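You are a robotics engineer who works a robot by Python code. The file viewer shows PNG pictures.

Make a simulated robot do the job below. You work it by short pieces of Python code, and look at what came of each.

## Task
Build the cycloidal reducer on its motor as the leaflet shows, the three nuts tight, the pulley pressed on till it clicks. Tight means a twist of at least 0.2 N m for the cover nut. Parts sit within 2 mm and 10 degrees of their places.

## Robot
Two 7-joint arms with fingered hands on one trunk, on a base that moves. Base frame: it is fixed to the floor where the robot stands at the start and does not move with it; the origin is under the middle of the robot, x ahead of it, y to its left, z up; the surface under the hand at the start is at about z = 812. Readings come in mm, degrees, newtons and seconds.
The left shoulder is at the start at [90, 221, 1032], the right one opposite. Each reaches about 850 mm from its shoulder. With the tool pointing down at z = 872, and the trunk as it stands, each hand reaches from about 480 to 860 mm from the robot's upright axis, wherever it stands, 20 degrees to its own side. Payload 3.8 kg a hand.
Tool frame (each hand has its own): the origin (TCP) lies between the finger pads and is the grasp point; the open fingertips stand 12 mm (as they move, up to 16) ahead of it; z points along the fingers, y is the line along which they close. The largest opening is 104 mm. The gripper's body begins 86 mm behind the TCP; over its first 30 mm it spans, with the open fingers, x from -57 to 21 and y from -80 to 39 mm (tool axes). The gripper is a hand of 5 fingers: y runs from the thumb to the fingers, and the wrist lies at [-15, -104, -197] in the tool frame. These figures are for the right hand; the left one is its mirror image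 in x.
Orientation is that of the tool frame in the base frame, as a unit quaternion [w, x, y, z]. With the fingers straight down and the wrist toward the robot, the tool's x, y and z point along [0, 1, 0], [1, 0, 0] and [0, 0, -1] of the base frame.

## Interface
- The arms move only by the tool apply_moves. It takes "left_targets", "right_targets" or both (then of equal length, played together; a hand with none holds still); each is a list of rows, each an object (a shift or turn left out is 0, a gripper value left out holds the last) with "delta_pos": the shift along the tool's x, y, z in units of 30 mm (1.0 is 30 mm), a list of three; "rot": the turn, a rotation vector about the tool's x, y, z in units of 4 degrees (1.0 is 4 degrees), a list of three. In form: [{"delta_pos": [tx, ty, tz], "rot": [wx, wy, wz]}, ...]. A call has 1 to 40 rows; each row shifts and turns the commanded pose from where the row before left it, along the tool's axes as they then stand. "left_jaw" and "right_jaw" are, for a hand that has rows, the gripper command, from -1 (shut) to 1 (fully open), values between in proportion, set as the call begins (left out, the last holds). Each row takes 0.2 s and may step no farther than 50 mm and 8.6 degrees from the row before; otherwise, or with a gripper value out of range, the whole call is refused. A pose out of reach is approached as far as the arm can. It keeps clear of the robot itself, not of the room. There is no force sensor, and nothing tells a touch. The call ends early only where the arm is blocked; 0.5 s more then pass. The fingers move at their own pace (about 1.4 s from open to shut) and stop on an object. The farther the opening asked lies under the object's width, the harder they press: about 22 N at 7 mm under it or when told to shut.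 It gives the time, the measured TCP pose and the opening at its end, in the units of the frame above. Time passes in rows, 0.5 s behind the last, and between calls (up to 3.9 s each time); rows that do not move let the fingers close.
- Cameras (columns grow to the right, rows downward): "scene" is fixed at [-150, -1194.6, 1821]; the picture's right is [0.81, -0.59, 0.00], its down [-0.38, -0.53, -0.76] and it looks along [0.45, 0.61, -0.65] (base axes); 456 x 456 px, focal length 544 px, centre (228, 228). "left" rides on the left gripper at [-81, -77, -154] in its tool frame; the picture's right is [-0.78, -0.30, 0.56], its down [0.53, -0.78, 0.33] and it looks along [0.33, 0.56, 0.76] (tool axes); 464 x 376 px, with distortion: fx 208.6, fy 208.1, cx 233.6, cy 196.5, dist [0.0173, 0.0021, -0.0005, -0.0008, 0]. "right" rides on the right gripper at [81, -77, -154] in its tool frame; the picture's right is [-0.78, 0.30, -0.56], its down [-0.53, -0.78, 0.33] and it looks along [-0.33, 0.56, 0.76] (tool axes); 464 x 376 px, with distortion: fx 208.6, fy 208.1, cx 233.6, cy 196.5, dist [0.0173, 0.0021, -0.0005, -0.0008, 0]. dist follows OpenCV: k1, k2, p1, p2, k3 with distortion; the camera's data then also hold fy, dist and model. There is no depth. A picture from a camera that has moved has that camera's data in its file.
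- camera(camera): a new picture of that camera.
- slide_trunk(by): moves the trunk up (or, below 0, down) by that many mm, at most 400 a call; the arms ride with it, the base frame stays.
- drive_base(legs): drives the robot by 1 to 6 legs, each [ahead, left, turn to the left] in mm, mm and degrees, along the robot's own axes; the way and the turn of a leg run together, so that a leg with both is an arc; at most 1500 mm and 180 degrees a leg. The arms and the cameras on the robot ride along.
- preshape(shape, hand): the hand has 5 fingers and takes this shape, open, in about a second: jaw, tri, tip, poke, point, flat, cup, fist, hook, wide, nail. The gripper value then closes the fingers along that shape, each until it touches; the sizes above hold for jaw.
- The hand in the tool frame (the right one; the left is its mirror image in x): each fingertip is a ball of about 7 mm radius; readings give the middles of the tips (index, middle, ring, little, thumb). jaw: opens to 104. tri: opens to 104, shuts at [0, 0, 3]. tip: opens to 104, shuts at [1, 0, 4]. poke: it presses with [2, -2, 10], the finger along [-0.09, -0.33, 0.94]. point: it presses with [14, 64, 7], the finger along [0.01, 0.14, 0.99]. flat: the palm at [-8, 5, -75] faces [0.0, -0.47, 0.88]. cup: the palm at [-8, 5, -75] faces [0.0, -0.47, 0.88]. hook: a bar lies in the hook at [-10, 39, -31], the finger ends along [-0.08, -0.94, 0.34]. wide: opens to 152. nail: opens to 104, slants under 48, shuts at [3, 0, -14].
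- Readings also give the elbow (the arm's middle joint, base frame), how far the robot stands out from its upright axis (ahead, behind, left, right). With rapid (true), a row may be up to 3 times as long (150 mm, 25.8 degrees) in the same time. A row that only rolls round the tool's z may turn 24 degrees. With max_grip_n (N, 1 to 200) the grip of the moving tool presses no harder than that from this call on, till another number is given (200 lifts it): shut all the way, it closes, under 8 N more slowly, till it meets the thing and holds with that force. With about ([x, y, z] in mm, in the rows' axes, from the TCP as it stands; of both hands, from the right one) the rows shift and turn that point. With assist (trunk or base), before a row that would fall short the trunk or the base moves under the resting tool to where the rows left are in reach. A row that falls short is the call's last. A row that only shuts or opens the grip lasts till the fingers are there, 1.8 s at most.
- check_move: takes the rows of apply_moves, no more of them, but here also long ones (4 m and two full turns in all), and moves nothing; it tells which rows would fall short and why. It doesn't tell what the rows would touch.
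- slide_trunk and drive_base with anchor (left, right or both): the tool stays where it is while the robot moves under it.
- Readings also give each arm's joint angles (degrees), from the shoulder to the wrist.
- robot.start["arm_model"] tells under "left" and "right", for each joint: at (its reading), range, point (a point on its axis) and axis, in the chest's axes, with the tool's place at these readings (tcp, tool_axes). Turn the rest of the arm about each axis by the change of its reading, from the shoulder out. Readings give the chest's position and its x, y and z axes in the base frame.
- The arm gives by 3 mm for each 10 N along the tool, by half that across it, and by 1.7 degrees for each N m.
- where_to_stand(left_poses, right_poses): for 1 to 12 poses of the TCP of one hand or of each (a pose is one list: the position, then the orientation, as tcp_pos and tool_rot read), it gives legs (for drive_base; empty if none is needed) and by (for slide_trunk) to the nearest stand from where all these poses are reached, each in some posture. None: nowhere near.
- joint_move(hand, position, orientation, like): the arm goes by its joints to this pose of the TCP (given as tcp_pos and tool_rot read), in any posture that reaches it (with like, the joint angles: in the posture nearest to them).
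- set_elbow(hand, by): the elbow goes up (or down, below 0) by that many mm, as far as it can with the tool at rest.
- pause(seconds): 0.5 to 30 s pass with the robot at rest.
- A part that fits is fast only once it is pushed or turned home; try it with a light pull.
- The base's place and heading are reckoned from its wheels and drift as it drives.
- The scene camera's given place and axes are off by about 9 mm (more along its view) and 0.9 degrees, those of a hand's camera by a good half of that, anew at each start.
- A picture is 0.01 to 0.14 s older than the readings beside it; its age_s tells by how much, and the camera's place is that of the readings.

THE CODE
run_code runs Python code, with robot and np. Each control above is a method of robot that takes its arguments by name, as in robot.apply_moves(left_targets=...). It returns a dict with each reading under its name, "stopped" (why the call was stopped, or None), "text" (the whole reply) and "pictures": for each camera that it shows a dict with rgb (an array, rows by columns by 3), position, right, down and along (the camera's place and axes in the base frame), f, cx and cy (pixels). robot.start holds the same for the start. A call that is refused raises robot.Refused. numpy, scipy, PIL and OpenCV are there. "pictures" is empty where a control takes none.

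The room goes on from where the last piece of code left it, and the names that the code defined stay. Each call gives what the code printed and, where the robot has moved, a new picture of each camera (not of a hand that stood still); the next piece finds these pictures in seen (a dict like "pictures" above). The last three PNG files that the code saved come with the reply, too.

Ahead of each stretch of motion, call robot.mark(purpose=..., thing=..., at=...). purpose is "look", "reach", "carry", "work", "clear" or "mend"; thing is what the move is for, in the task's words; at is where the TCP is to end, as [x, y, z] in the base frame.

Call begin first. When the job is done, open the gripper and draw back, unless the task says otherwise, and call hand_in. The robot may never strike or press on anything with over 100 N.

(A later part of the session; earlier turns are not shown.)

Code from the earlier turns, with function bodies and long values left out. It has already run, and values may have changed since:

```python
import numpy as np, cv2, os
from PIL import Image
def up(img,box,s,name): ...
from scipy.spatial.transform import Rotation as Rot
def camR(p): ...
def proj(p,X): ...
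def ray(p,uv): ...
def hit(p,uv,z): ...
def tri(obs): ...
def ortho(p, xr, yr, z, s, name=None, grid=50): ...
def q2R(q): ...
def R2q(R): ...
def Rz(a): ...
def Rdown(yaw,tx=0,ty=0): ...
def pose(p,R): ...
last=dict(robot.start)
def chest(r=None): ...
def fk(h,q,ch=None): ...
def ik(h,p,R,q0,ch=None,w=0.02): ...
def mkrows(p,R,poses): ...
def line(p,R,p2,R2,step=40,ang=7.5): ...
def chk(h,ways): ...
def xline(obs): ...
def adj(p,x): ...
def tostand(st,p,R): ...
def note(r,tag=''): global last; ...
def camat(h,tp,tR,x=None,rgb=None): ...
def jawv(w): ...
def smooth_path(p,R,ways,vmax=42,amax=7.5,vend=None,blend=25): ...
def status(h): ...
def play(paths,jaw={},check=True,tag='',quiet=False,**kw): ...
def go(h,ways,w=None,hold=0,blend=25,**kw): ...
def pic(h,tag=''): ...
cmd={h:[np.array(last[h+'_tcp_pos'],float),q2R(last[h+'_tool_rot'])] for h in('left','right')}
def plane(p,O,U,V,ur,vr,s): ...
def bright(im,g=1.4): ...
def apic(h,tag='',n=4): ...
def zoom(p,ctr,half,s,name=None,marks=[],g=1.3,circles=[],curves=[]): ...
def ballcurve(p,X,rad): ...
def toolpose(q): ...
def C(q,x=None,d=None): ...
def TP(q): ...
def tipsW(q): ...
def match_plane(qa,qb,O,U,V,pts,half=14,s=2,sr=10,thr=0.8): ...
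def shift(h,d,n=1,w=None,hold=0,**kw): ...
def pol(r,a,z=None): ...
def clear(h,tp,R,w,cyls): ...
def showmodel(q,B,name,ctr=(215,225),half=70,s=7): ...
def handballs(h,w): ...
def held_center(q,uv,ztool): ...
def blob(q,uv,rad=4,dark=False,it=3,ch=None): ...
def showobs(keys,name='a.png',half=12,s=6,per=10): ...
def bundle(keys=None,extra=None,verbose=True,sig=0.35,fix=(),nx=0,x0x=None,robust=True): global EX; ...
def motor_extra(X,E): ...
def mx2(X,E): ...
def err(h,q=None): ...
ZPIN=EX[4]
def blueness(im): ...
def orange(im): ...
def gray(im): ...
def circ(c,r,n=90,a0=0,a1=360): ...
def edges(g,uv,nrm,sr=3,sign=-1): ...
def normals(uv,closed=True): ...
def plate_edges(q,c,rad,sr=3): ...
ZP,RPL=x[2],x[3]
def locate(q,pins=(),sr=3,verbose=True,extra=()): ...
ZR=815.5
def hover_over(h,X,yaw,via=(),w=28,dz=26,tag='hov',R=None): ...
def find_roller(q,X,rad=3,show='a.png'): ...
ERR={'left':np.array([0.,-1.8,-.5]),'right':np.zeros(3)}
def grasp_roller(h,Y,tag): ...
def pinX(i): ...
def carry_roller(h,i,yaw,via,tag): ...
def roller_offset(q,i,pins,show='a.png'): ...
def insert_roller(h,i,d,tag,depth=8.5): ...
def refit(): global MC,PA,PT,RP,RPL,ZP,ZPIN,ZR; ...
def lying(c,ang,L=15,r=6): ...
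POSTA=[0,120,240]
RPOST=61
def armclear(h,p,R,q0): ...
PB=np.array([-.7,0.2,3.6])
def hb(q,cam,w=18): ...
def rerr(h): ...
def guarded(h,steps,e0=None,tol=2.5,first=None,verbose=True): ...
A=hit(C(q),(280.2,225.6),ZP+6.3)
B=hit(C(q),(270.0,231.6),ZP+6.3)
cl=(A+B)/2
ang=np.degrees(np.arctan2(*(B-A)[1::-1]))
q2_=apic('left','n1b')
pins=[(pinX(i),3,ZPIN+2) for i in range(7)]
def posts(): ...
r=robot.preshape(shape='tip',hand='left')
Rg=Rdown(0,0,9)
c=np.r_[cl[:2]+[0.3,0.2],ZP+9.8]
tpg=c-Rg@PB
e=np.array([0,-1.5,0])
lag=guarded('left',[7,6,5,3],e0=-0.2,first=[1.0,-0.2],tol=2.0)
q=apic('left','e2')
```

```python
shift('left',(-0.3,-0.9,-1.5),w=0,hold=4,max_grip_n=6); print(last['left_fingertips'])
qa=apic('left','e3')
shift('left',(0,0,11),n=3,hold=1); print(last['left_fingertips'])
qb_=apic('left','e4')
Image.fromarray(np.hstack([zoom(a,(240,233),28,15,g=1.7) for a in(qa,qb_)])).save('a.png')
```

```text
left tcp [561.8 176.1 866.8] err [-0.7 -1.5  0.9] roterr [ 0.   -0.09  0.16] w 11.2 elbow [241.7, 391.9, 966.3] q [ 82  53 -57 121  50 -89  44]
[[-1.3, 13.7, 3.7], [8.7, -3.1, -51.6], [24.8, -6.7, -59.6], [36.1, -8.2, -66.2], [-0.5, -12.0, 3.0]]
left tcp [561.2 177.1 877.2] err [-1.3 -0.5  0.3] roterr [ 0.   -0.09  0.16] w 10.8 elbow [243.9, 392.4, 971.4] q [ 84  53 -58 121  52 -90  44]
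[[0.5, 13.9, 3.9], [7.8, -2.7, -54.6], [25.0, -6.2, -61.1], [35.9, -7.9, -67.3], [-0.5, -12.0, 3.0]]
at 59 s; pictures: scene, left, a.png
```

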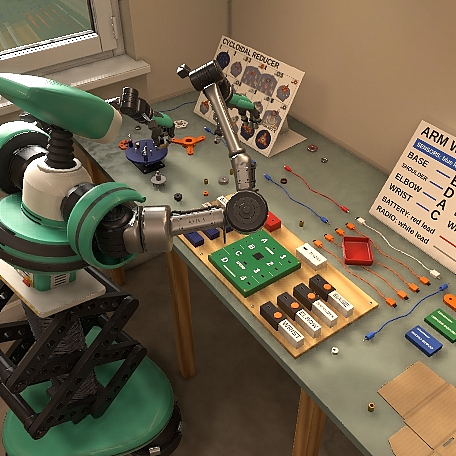

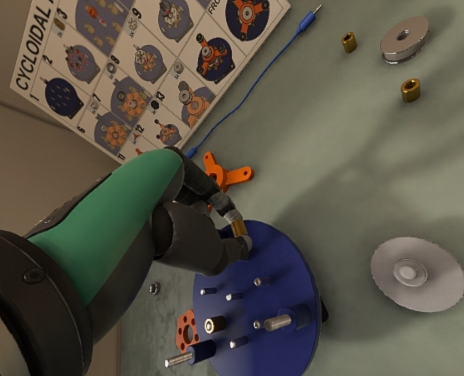

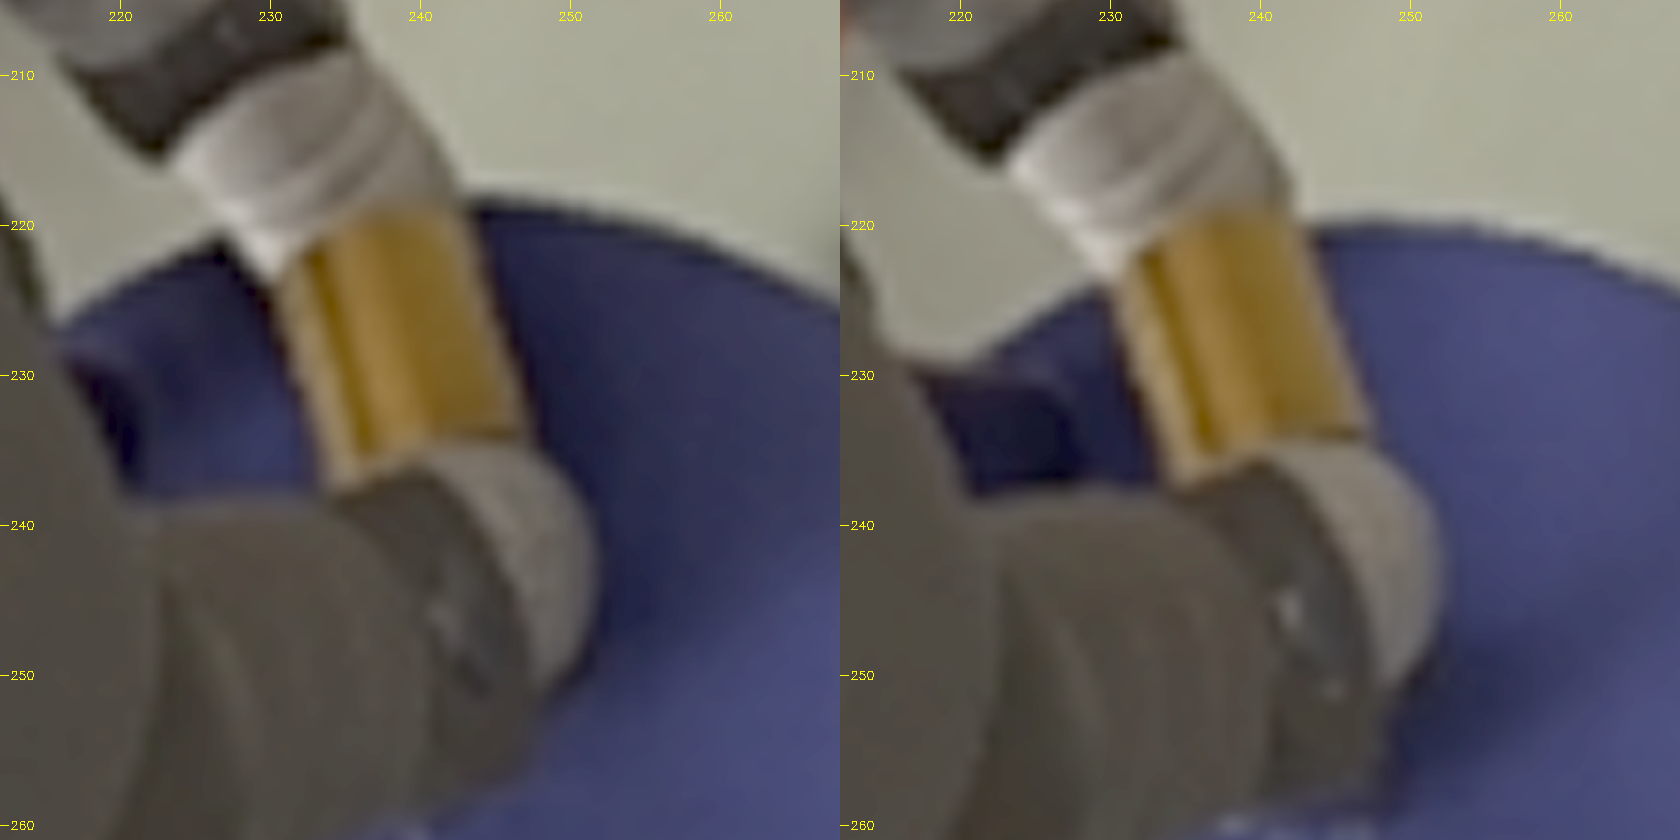

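```python
robot.mark(purpose='mend',thing='roller',at=[645,80,814])
p,R=cmd['left']
go('left',[(p+[3,-8,22],R,25),((625,110,880),Rdown(0,0,3)),((645,80,850),Rdown(0)),((645,80,820),Rdown(0),18)],hold=1,blend=15)
lag=guarded('left',[3.5,2,1.5,1.5],tol=1.8); print(lag)
q=apic('left','e5'); print(tipsW(q))
shift('left',(0,0,0),w=26,hold=2,quiet=True)
go('left',[(cmd['left'][0]+[0,0,45],Rdown(0))],hold=1)
q=apic('left','e6')
zoom(q,(260,240),35,12,'a.png',g=1.5)
```

```text
left tcp [645.6  81.9 819.3] err [ 0.6  1.9 -0.7] roterr [0.16 0.   0.  ] w 9.1 elbow [314.3, 317.4, 940.4] q [ 82  33 -63 100  44 -81  48]
z [644.1, 79.4, 818.4] err [-0.9 -0.6  1.9] idx [-0.7, 12.3, 3.5] th [-1.1, -12.7, 4.4]
2.6000000000000227
[array([657.27011166,  78.20044843, 813.99427595]), array([632.2708717 ,  77.80897433, 813.06974933])]
left tcp [645.7  78.7 863.1] err [ 0.7 -1.3  1.6] roterr [0.16 0.   0.  ] w 23.3 elbow [321.2, 316.1, 954.9] q [ 86  32 -61 100  47 -85  47]
at 64 s; pictures: scene, left, a.png
```

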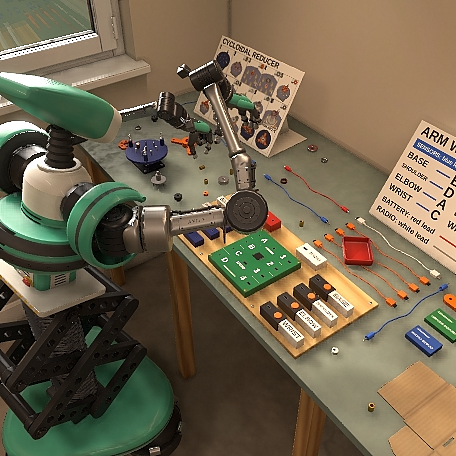

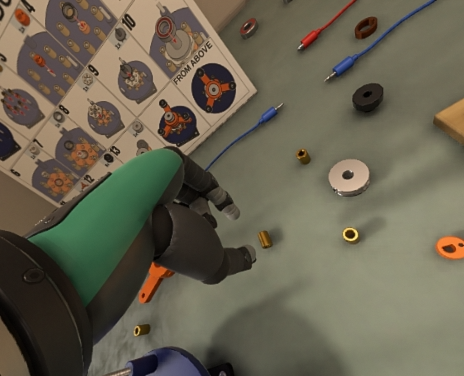

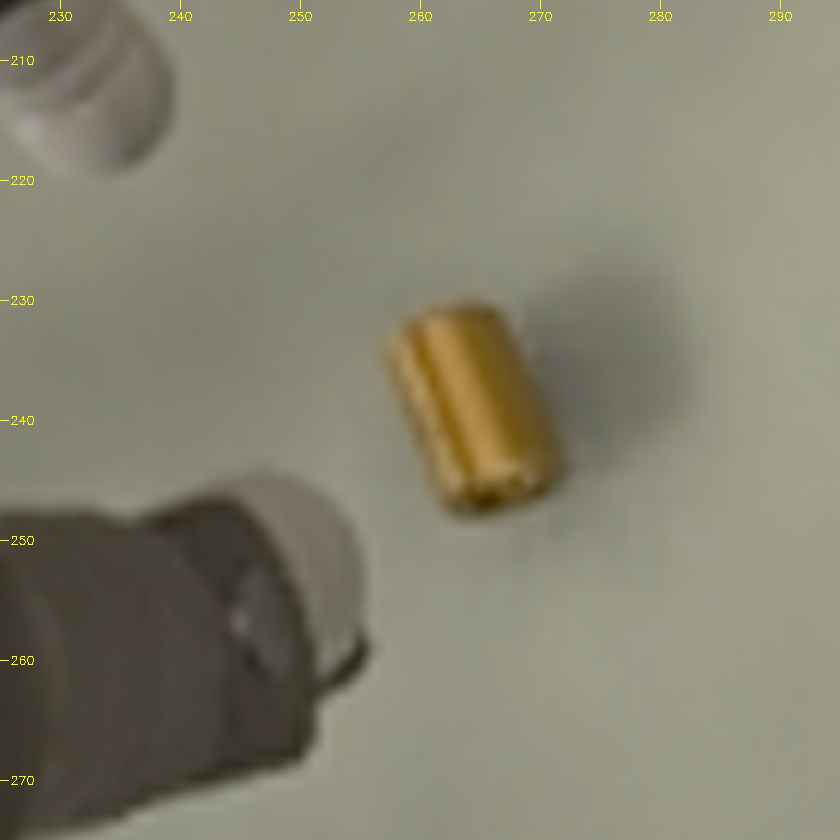

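```python
ZT=ZR-15
A=hit(C(q),(266.8,245.6),ZT+6.3); B=hit(C(q),(262.4,233.2),ZT+6.3); cl=(A+B)/2; ang=np.degrees(np.arctan2(*(B-A)[1::-1])); print(A,B,cl,ang,np.linalg.norm(A-B))
PN=np.array([-1.8,-0.7,-14.5])
for X,y in (((750,75,812),-90),((740,75,812),-100),((720,75,812),-105),((760,70,812),-80)):
    R2=Rdown(y,0,53); tp=np.array(X,float)-R2@PN
    ac,e,el,q_=armclear('left',tp,R2,np.array(last['left_joint angles']))
    print(X,y,round(ac),round(e,1),el.round(),q_.round(),'cam',(tp+R2@[-81,-77,-154]).round(),chk('left',[(np.r_[cl[:2],840],Rdown(-88)),(tp+[0,0,30],R2),(tp,R2)]).split('\n')[0])
```

```text
[640.52232728  78.79836924 806.62827473] [655.26119769  77.92506027 806.62827473] [647.89176248  78.36171475 806.62827473] -3.3909304494850874 14.764720434525282
(750, 75, 812) -90 -12 0.0 [308. 292. 892.] [ 71.  26. -50.  76.  78. -43. -93.] cam [591. 151. 833.] every row is in reach
(740, 75, 812) -100 -22 0.1 [311. 296. 901.] [  73.   27.  -51.   72.   93.  -49. -110.] cam [597. 178. 833.] every row is in reach
(720, 75, 812) -105 -37 0.2 [303. 311. 907.] [  74.   31.  -54.   74.  101.  -50. -115.] cam [586. 190. 833.] every row is in reach
(760, 70, 812) -80 14 0.0 [320. 309. 936.] [ 83.  30. -71.  78.  68. -30. -65.] cam [590. 118. 833.] every row is in reach
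at 64 s; pictures: scene
```

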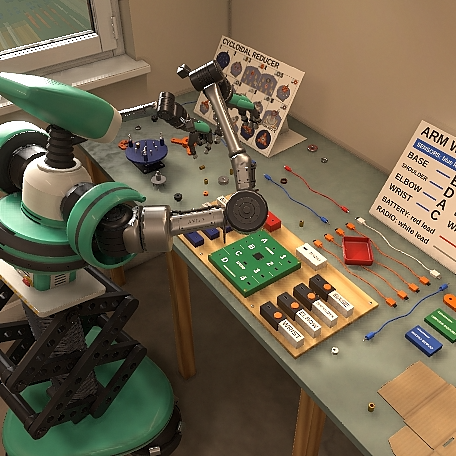

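```python
r=robot.preshape(shape='nail',hand='left'); note(r)
Rg=Rdown(ang-90); c=np.r_[cl[:2]+[0.8,0.8],ZT+9]; tpg=c-Rg@PN; print(tpg)
robot.mark(purpose='mend',thing='roller',at=list(tpg))
go('left',[(tpg+[0,0,55],Rdown(-70)),(tpg+[0,0,22],Rg,25)],w=24,hold=2,blend=10)
q=apic('left','n2')
zoom(q,(240,230),45,11,'a.png',curves=lying(cl,ang,r=6.3)+[ballcurve(q,X,7) for X in tipsW(q)],g=1.6)
print(tipsW(q),last['left_fingertips'])
```

```text
[650.4472072   78.35647327 794.82827473]
left tcp [648.4  76.7 815.5] err [-2.  -1.7 -1.3] roterr [ 0.    0.   -0.16] w 24.4 elbow [354.9, 262.2, 955.6] q [ 87  19 -55  57  94 -91 -70]
[array([645.82170312,  56.95216128, 829.95749804]), array([647.65014279,  96.91824758, 831.09712714])] [[-1.8, 19.6, -13.9], [8.8, -4.7, -46.5], [24.9, -6.9, -55.1], [36.0, -8.5, -61.0], [-2.5, -20.4, -15.1]]
at 69 s; pictures: scene, left, a.png
```

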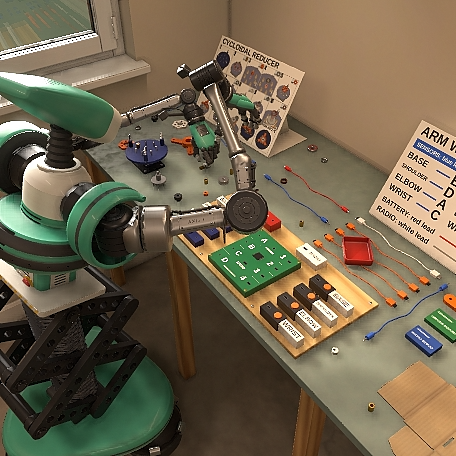

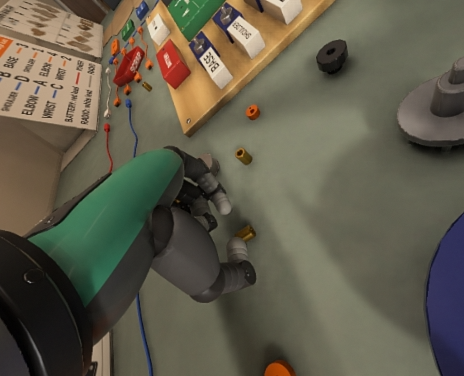

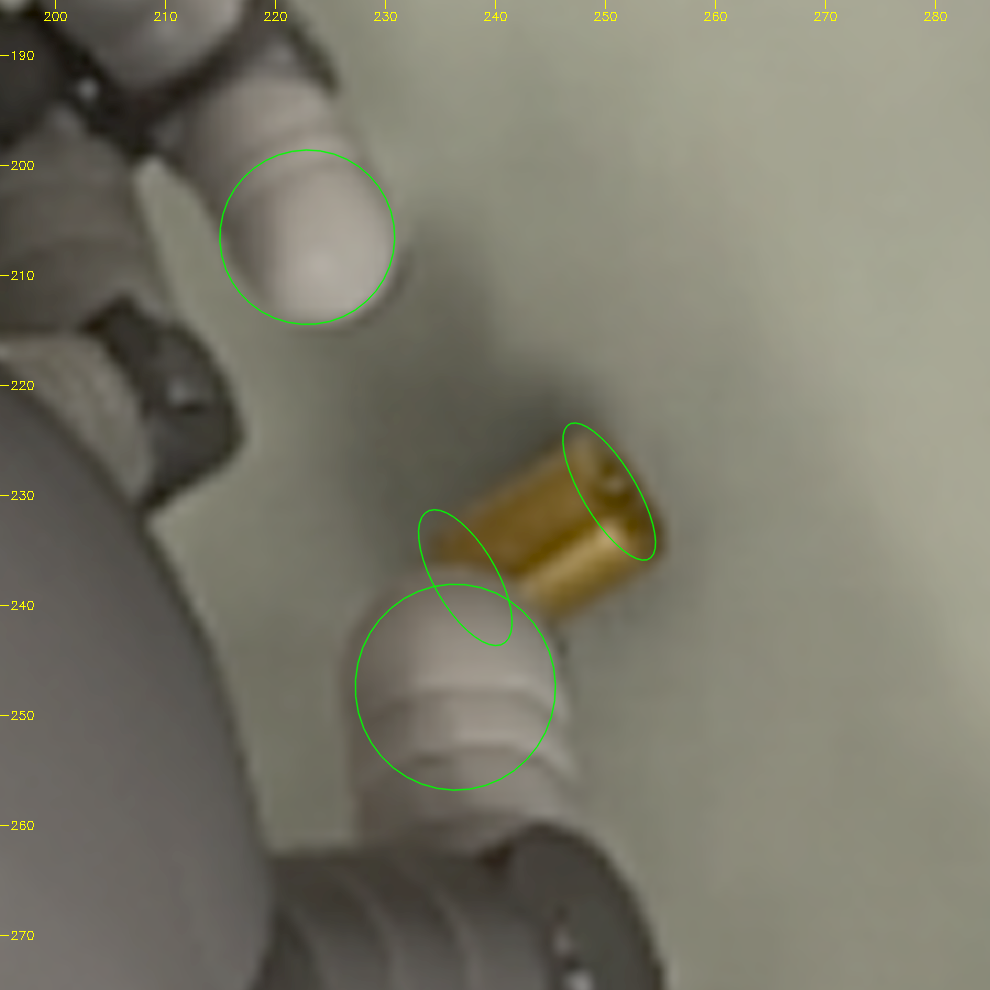

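```python
lag=guarded('left',[8,6,3,2,2,1.5,1.5],e0=-0.8,first=[2.0,2.0],tol=2.2); print(lag)
q=apic('left','n3'); print(tipsW(q),err('left'))
zoom(q,(232,228),35,13,'a.png',curves=lying(cl,ang,r=6.3)+[ballcurve(q,X,7) for X in tipsW(q)],g=1.6)
```

```text
z [652.4, 78.9, 808.2] err [-0.  -1.5 -0.6] idx [-1.8, 19.6, -13.9] th [-2.5, -20.4, -15.1]
z [652.8, 79.1, 802.9] err [ 0.4 -1.3  0.1] idx [-1.8, 19.6, -13.9] th [-2.5, -20.4, -15.1]
z [652.5, 78.6, 798.7] err [ 0.1 -1.8 -1.1] idx [-1.8, 19.6, -13.9] th [-2.5, -20.4, -15.1]
z [651.9, 78.1, 797.8] err [-0.5 -2.3 -0. ] idx [-1.8, 19.6, -13.9] th [-2.5, -20.4, -15.1]
z [652.4, 78.6, 795.9] err [-0.  -1.8  0.1] idx [-1.8, 19.6, -13.9] th [-2.5, -20.4, -15.1]
z [651.9, 78.7, 793.5] err [-0.5 -1.7 -0.8] idx [-1.8, 19.6, -13.9] th [-2.5, -20.4, -15.1]
z [651.6, 79.1, 793.6] err [-0.8 -1.3  0.8] idx [-3.3, 19.2, -14.3] th [-2.5, -20.4, -15.1]
0
[array([648.13542855,  60.24109943, 807.83651826]), array([651.3066672 ,  99.72324079, 808.57391825])] [ 0.13764186 -1.17070532  0.67917545]
at 73 s; pictures: scene, left, a.png
```

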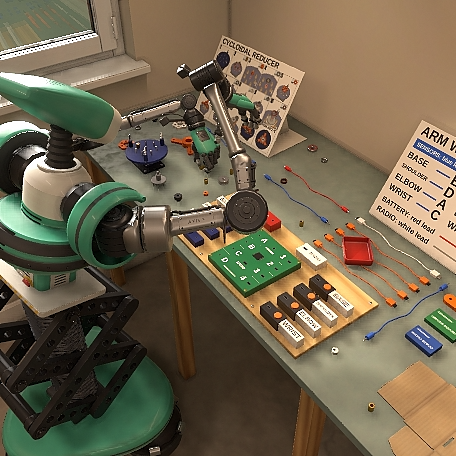

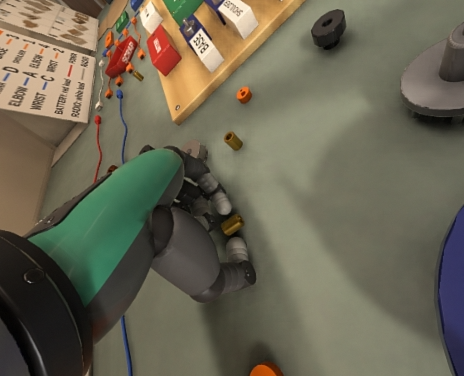

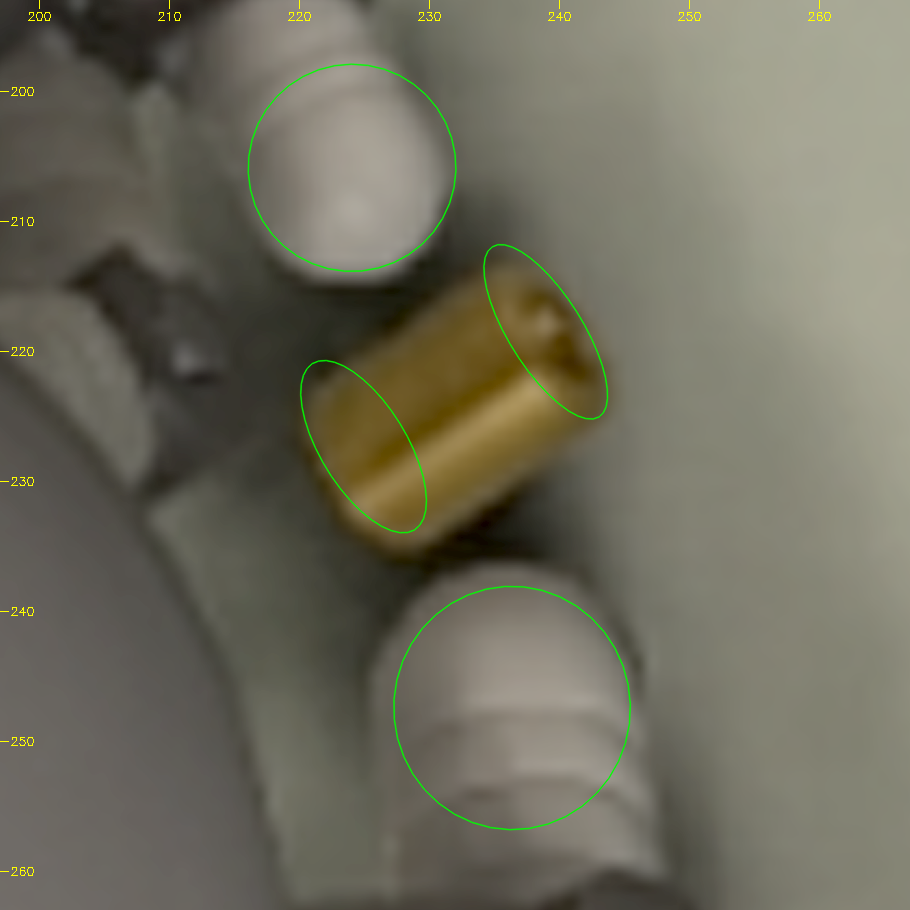

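```python
shift('left',(0,0,0),w=0,hold=4,max_grip_n=5); print(last['left_fingertips'])
qa=apic('left','n4')
shift('left',(0,0,16),n=2,hold=1); print(last['left_fingertips'])
qb_=apic('left','n5')
Image.fromarray(np.hstack([zoom(a,(232,225),28,15,g=1.7) for a in(qa,qb_)])).save('a.png')
```

```text
left tcp [651.7  79.  793.5] err [-0.7 -1.4  0.7] roterr [0.   0.   0.07] w 7.2 elbow [355.3, 261.6, 952.3] q [ 87  19 -57  55  95 -89 -73]
[[-3.7, 8.5, -13.8], [9.6, -3.2, -53.2], [24.9, -7.3, -60.1], [36.0, -7.7, -67.9], [-2.3, -13.3, -14.9]]
left tcp [651.2  80.  808. ] err [-1.2 -0.4 -0.8] roterr [0.   0.   0.07] w 6.3 elbow [358.6, 262.4, 958.9] q [ 88  19 -57  56  96 -90 -71]
[[-3.7, 8.5, -13.8], [8.8, -2.3, -56.6], [24.9, -5.0, -64.0], [36.8, -6.7, -68.8], [-2.3, -13.3, -14.9]]
at 76 s; pictures: scene, left, a.png
```

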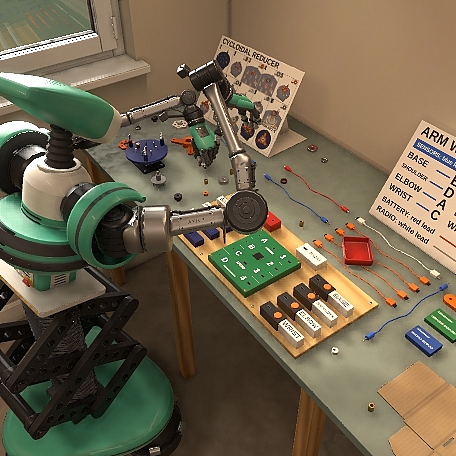

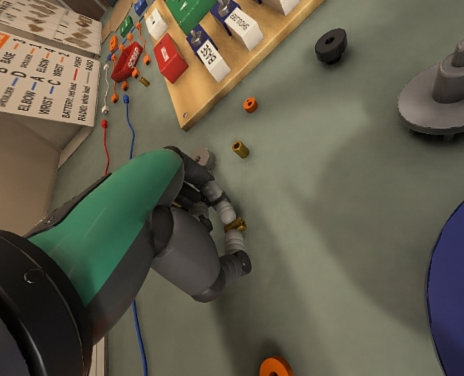

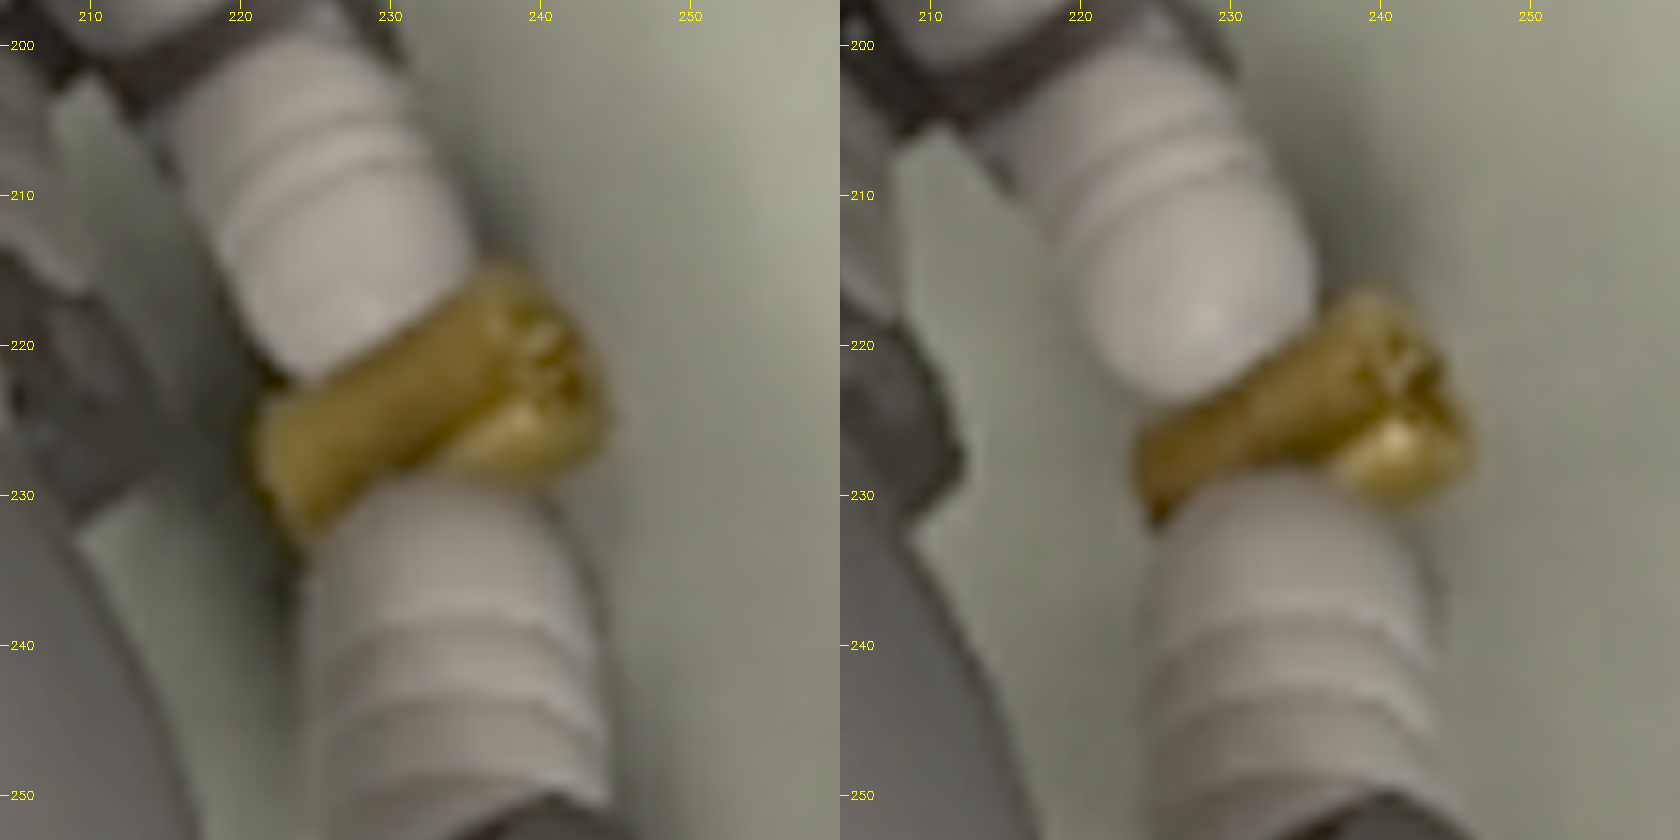

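```python
ct=camat('left',np.zeros(3),np.eye(3))
def hity(uv,y): d=ray(ct,uv); return ct['position']+d*(y-ct['position'][1])/d[1]
print(hity((241.6,223.6),-2.4),hity((227.0,231.0),-2.4))
PR=np.array([-4.5,-2.4,-11.5])   # roller centre in the tool
R1=cmd['left'][1]; c1=cmd['left'][0]+R1@PR
R2=Rdown(-77,0,53); c2=np.array([760,70,ZT+9.8+22])
ways=[]
for t in (0.33,0.66,1.0):
    Rt=R1@Rot.from_rotvec(Rot.from_matrix(R1.T@R2).as_rotvec()*t**1.15).as_matrix()
    ways.append((c1+(c2-c1)*t-Rt@PR,Rt))
qq=np.array(last['left_joint angles'])
for p_,R_ in ways+[(ways[-1][0]-[0,0,22],R2)]:
    ac,e,el,qq=armclear('left',p_,R_,qq); print(p_.round(),round(ac),round(e,1),el.round(),qq.round())
print(chk('left',ways).split('\n')[0])
```

```text
[-11.18006203  -2.4         -9.77365454] [  2.68128063  -2.4        -12.14119812]
[692.  77. 814.] 48 0.0 [347. 276. 951.] [ 86.  22. -56.  64.  89. -77. -71.]
[732.  73. 821.] 35 0.0 [331. 291. 933.] [ 82.  26. -56.  75.  77. -60. -69.]
[772.  70. 829.] 17 0.0 [317. 291. 905.] [ 75.  26. -56.  81.  56. -41. -62.]
[772.  70. 807.] 5 0.0 [314. 289. 897.] [ 73.  26. -56.  80.  55. -39. -63.]
every row is in reach
at 76 s; pictures: scene
```

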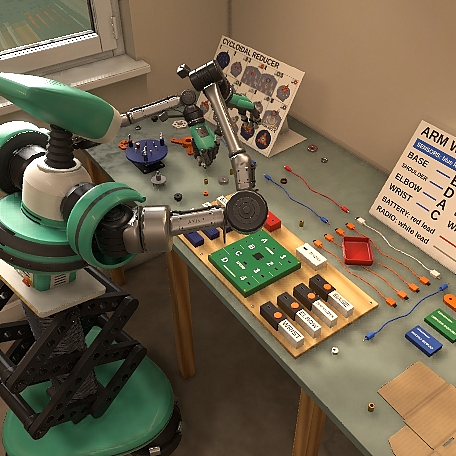

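```python
def forearm_room(h,dz=0):
    el=np.array(last[h+'_elbow']); w=np.array(last[h+'_tcp_pos'])+q2R(last[h+'_tool_rot'])@np.array([15 if h=='left' else -15,-104,-197])
    seg=np.array([el+(w-el)*t for t in np.linspace(0,1,30)])+[0,0,dz]; out=[]
    for c,rad,top in posts():
        dr=np.linalg.norm(seg[:,:2]-c[:2],axis=1)-rad; d=seg[:,2]-top
        out.append(np.where(d>0,np.hypot(np.maximum(dr,0),d),dr).min())
    return round(min(out),1)
robot.mark(purpose='mend',thing='roller',at=[772,70,807])
go('left',ways[:2],blend=10); fr=forearm_room('left'); print(fr)
if last['left_gripper_width']>3 and fr>55:
    go('left',ways[2:],hold=1); print(forearm_room('left'),forearm_room('left',-22))
q=apic('left','n6'); print(last['left_fingertips'])
zoom(q,(232,225),28,15,'a.png',g=1.7)
```

```text
left tcp [732.4  73.4 821.7] err [ 0.2 -0.1  0.9] roterr [-0.06  0.19  0.14] w 6.3 elbow [332.0, 294.1, 931.7] q [ 82  26 -56  75  77 -60 -68]
71.2
left tcp [772.5  68.2 829.5] err [ 0.4 -2.1  0.7] roterr [ 0.09 -0.22  0.25] w 6.3 elbow [316.1, 295.4, 914.2] q [ 77  27 -59  81  56 -40 -60]
53.0 37.6
[[-3.7, 8.5, -13.8], [8.8, -2.3, -56.6], [24.9, -5.0, -64.0], [36.8, -6.7, -68.8], [-2.3, -13.3, -14.9]]
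at 79 s; pictures: scene, left, a.png
```

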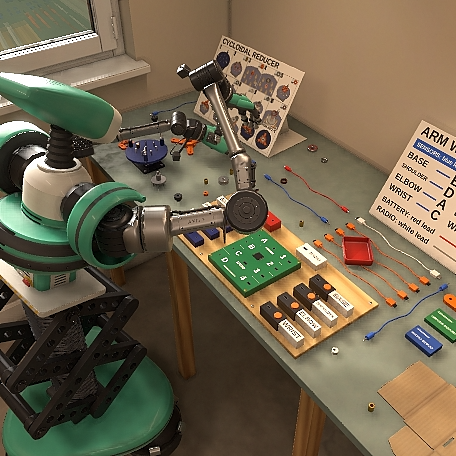

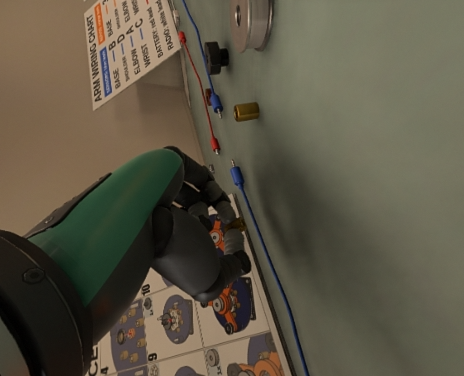

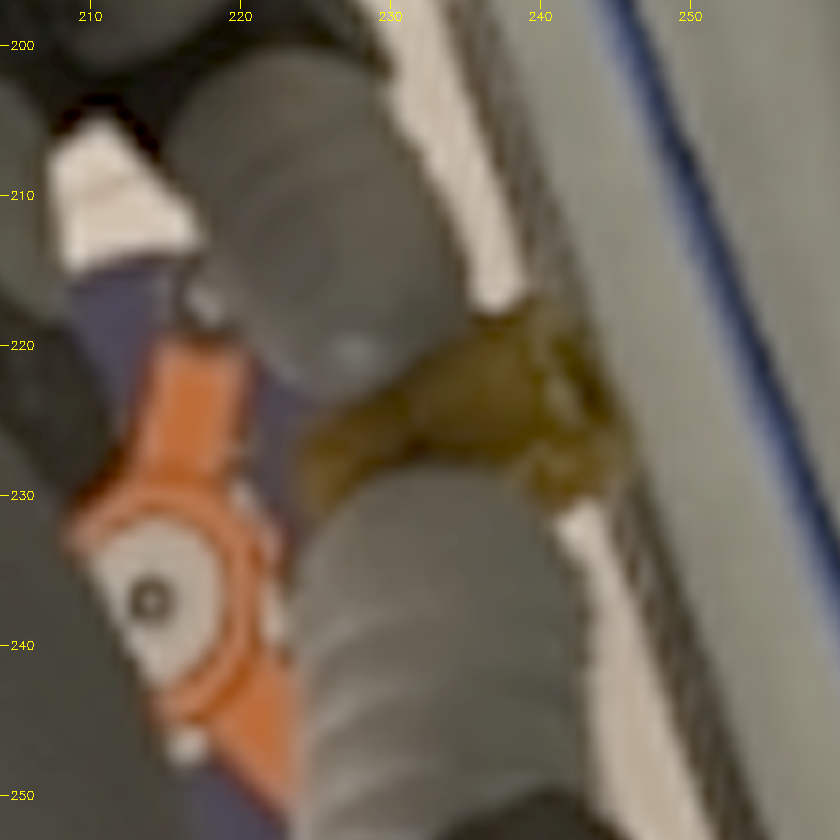

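```python
r=robot.set_elbow(hand='left',by=40); note(r); status('left'); print(forearm_room('left',-22))
lag=guarded('left',[8,6,4,2.5,1.5,1.5],e0=0.6,tol=1.8); print(lag)
q=apic('left','n7'); tp,R=TP(q); print(tp+R@PR,ZT)
zoom(q,(235,225),35,13,'a.png',g=1.7)
```

```text
left tcp [772.6  68.3 829.8] err [ 0.5 -2.   1. ] roterr [ 0.09 -0.22  0.25] w 6.3 elbow [326.2, 315.3, 949.5] q [ 86  31 -73  81  61 -33 -53]
51.3
z [771.5, 71.2, 821.0] err [-0.6  0.9  0.2] idx [-3.7, 8.5, -13.8] th [-2.3, -13.3, -14.9]
z [773.7, 70.0, 813.0] err [ 1.6 -0.3 -1.8] idx [-3.7, 8.5, -13.8] th [-2.3, -13.3, -14.9]
z [772.7, 70.1, 810.5] err [ 0.6 -0.2 -0.3] idx [-3.7, 8.5, -13.8] th [-2.3, -13.3, -14.9]
z [772.1, 69.8, 807.1] err [-0.  -0.5 -1.2] idx [-3.7, 8.5, -13.8] th [-2.3, -13.3, -14.9]
z [772.8, 69.8, 806.8] err [ 0.7 -0.5 -0. ] idx [-3.7, 8.5, -13.8] th [-1.4, -11.4, -14.8]
z [771.4, 69.5, 806.5] err [-0.7 -0.8  1.2] idx [-3.7, 8.5, -13.8] th [-1.8, -11.9, -15.9]
0
[759.29664415  69.25125898 809.50011445] 800.32827473358
at 83 s; pictures: scene, left, a.png
```

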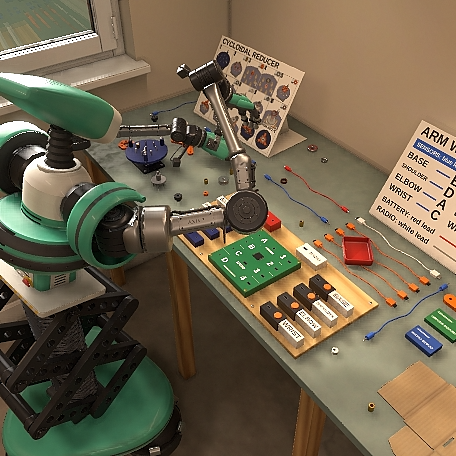

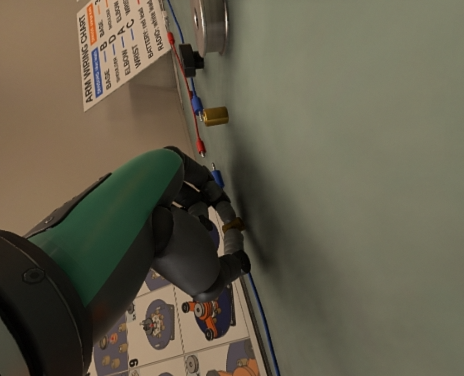

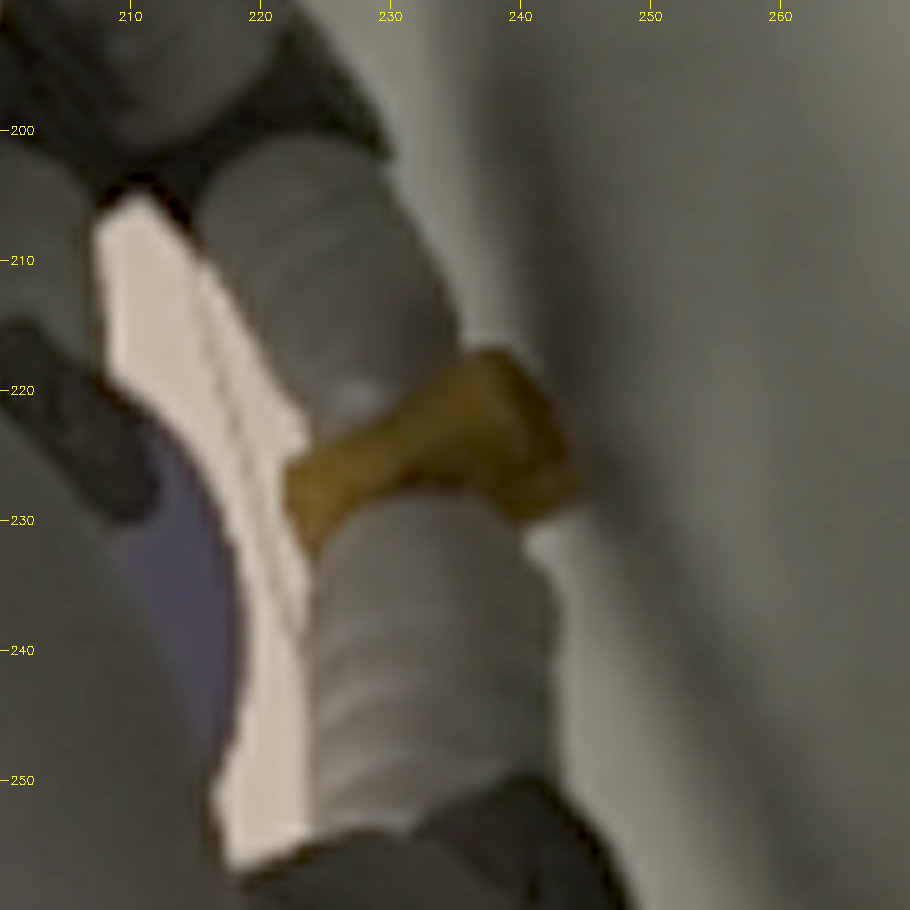

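```python
a_=np.array([np.cos(np.radians(13)),np.sin(np.radians(13)),0])
shift('left',-4.5*a_+[0,0,-0.8],n=3,hold=1); print(last['left_fingertips'])
q2_=apic('left','n8'); tp,R=TP(q2_); c_=tp+R@PR; print(c_)
Image.fromarray(np.hstack([zoom(a,(235,225),25,16,g=1.9) for a in(q,q2_)])).save('a.png')
```

```text
left tcp [769.   69.4 804.4] err [ 1.3  0.1 -0.1] roterr [-0.03 -0.08  0.2 ] w 6.5 elbow [320.9, 312.3, 936.9] q [ 84  31 -73  81  58 -31 -52]
[[-3.7, 8.5, -13.8], [8.8, -2.3, -56.6], [24.9, -5.0, -64.0], [36.8, -6.7, -68.8], [-1.8, -11.9, -15.9]]
[756.22098013  68.49097244 806.95704814]
at 84 s; pictures: scene, left, a.png
```

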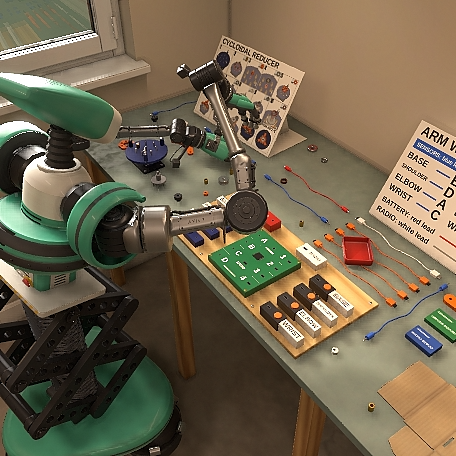

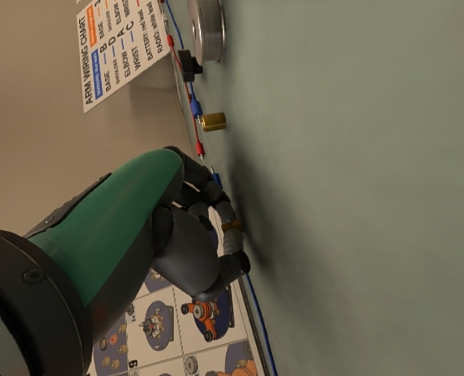

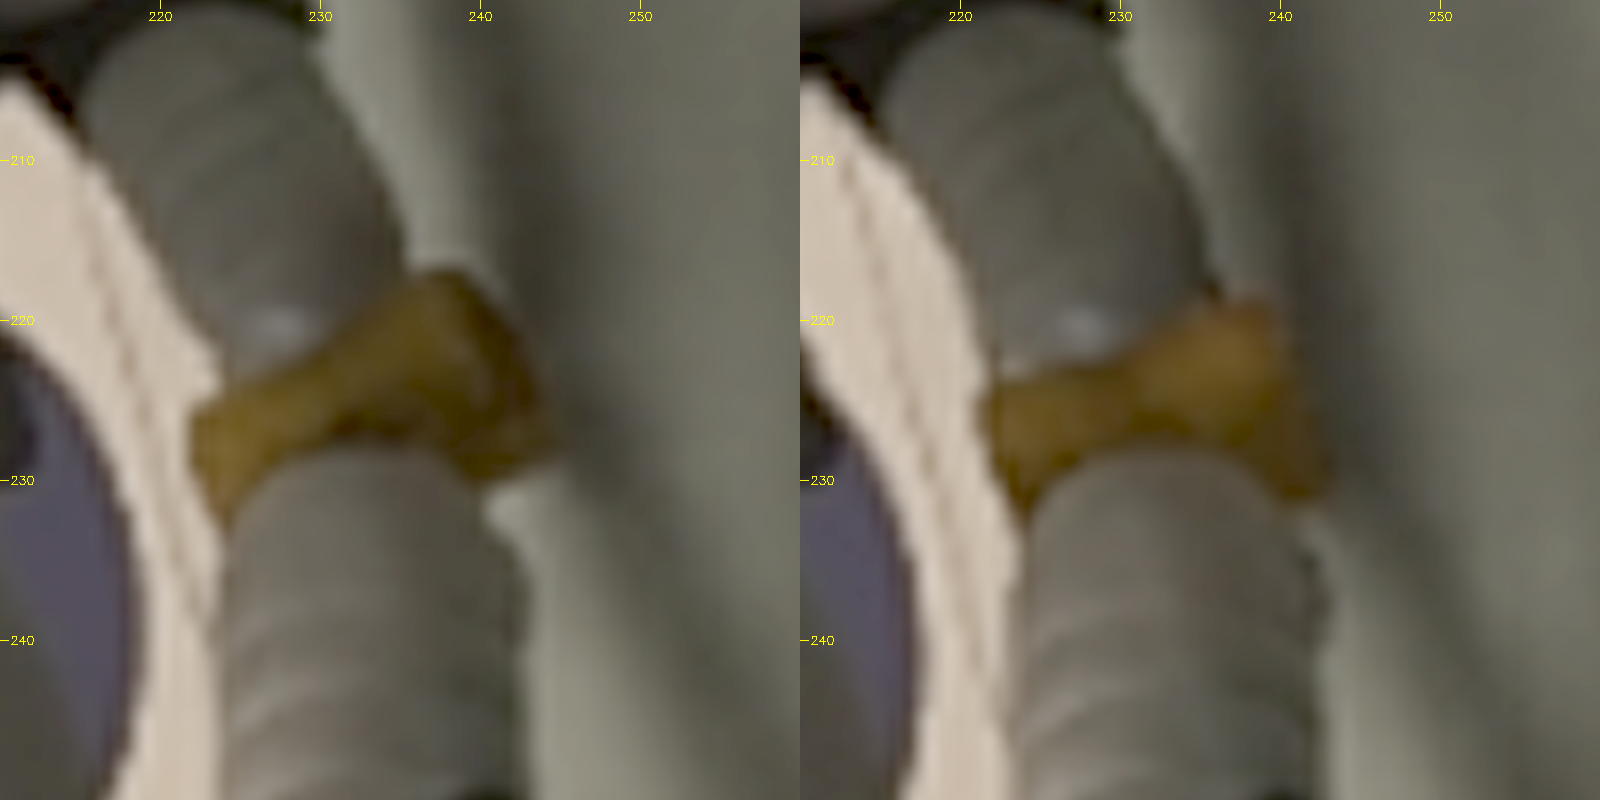

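```python
shift('left',(0,0,0),w=28,hold=2,quiet=True)
q=apic('left','n9'); zoom(q,(235,225),30,13,'b.png',g=1.8)
p,R=cmd['left']
robot.mark(purpose='mend',thing='roller',at=[754,68,860])
go('left',[(p+[0,0,40],R,22),((754,68,860),Rdown(-20))],hold=2,blend=12)
q=apic('left','n10')
Y=find_roller(q,np.array([753.,68,ZR]),5); print(Y)
```

```text
left tcp [754.3  67.6 860.5] err [ 0.3 -0.4  0.5] roterr [-0.16  0.03  0.21] w 28.0 elbow [367.5, 251.2, 980.9] q [ 94  16 -61  62  60 -69   9]
[749.06323898  66.18432796 815.32827473]
at 89 s; pictures: scene, left, b.png, a.png
```

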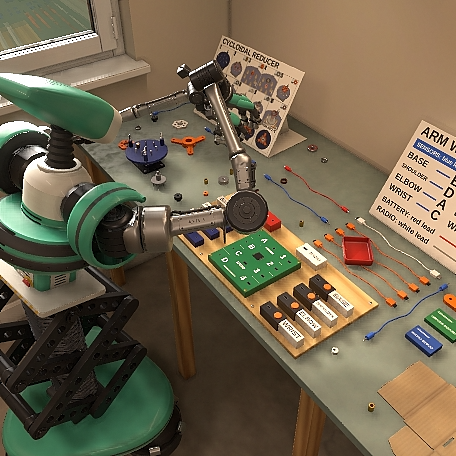

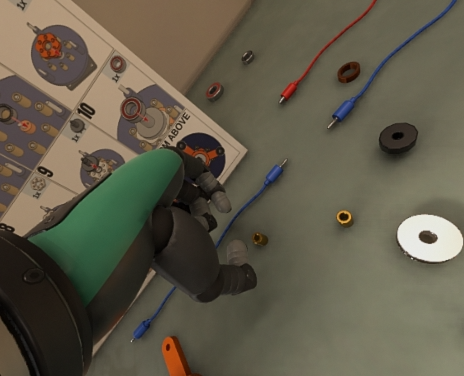

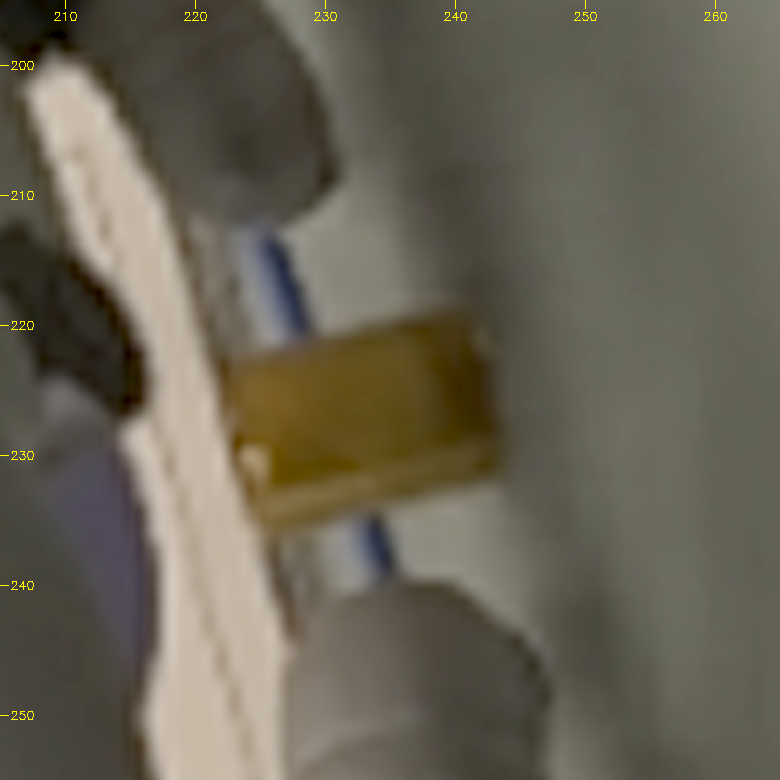

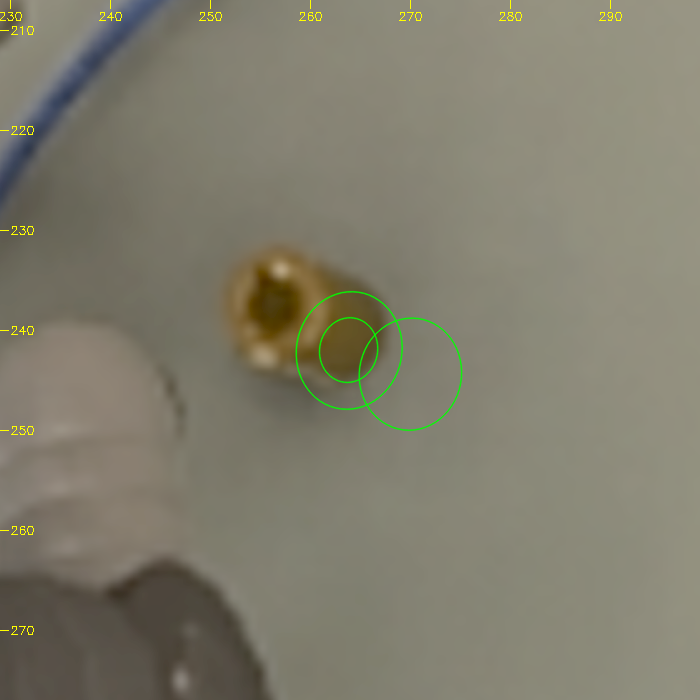

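```python
Y=hit(C(q),blob(q,(256.3,237.2),3,True),ZR); print(Y)
r=robot.preshape(shape='tri',hand='left'); note(r); print(last['left_gripper_width'],last['left_fingertips'])
robot.mark(purpose='reach',thing='roller',at=list(Y))
ERR['left']=np.array([.3,-.8,.3])
go('left',[(Y+[0,0,28]-ERR['left'],Rdown(-20))],w=26,hold=4); print(last['left_fingertips'])
q=apic('left','t1')
def tips3(q):
    tp,R=TP(q); return [tp+R@q['tips'][i] for i in(0,1,4)]
zoom(q,(235,230),45,11,'a.png',curves=[ballcurve(q,X,7) for X in tips3(q)],circles=[(Y,6),(Y-[0,0,16],6)],g=1.7)
```

```text
[758.79675034  68.96670124 815.32827473]
99.4 [[-6.3, 55.5, 3.7], [9.6, 56.5, 5.1], [25.3, -7.9, -55.3], [36.1, -7.6, -62.1], [-1.2, -57.8, 2.4]]
left tcp [760.   69.2 843.5] err [ 1.5 -0.6  0.5] roterr [ 0.16 -0.03  0.05] w 29.6 elbow [368.2, 243.5, 977.8] q [ 92  15 -61  59  60 -67   8]
[[-9.5, 22.0, 4.0], [9.0, 21.2, 4.3], [25.3, -7.9, -55.3], [36.1, -7.6, -62.1], [0.6, -23.4, 3.5]]
at 92 s; pictures: scene, left, a.png
```

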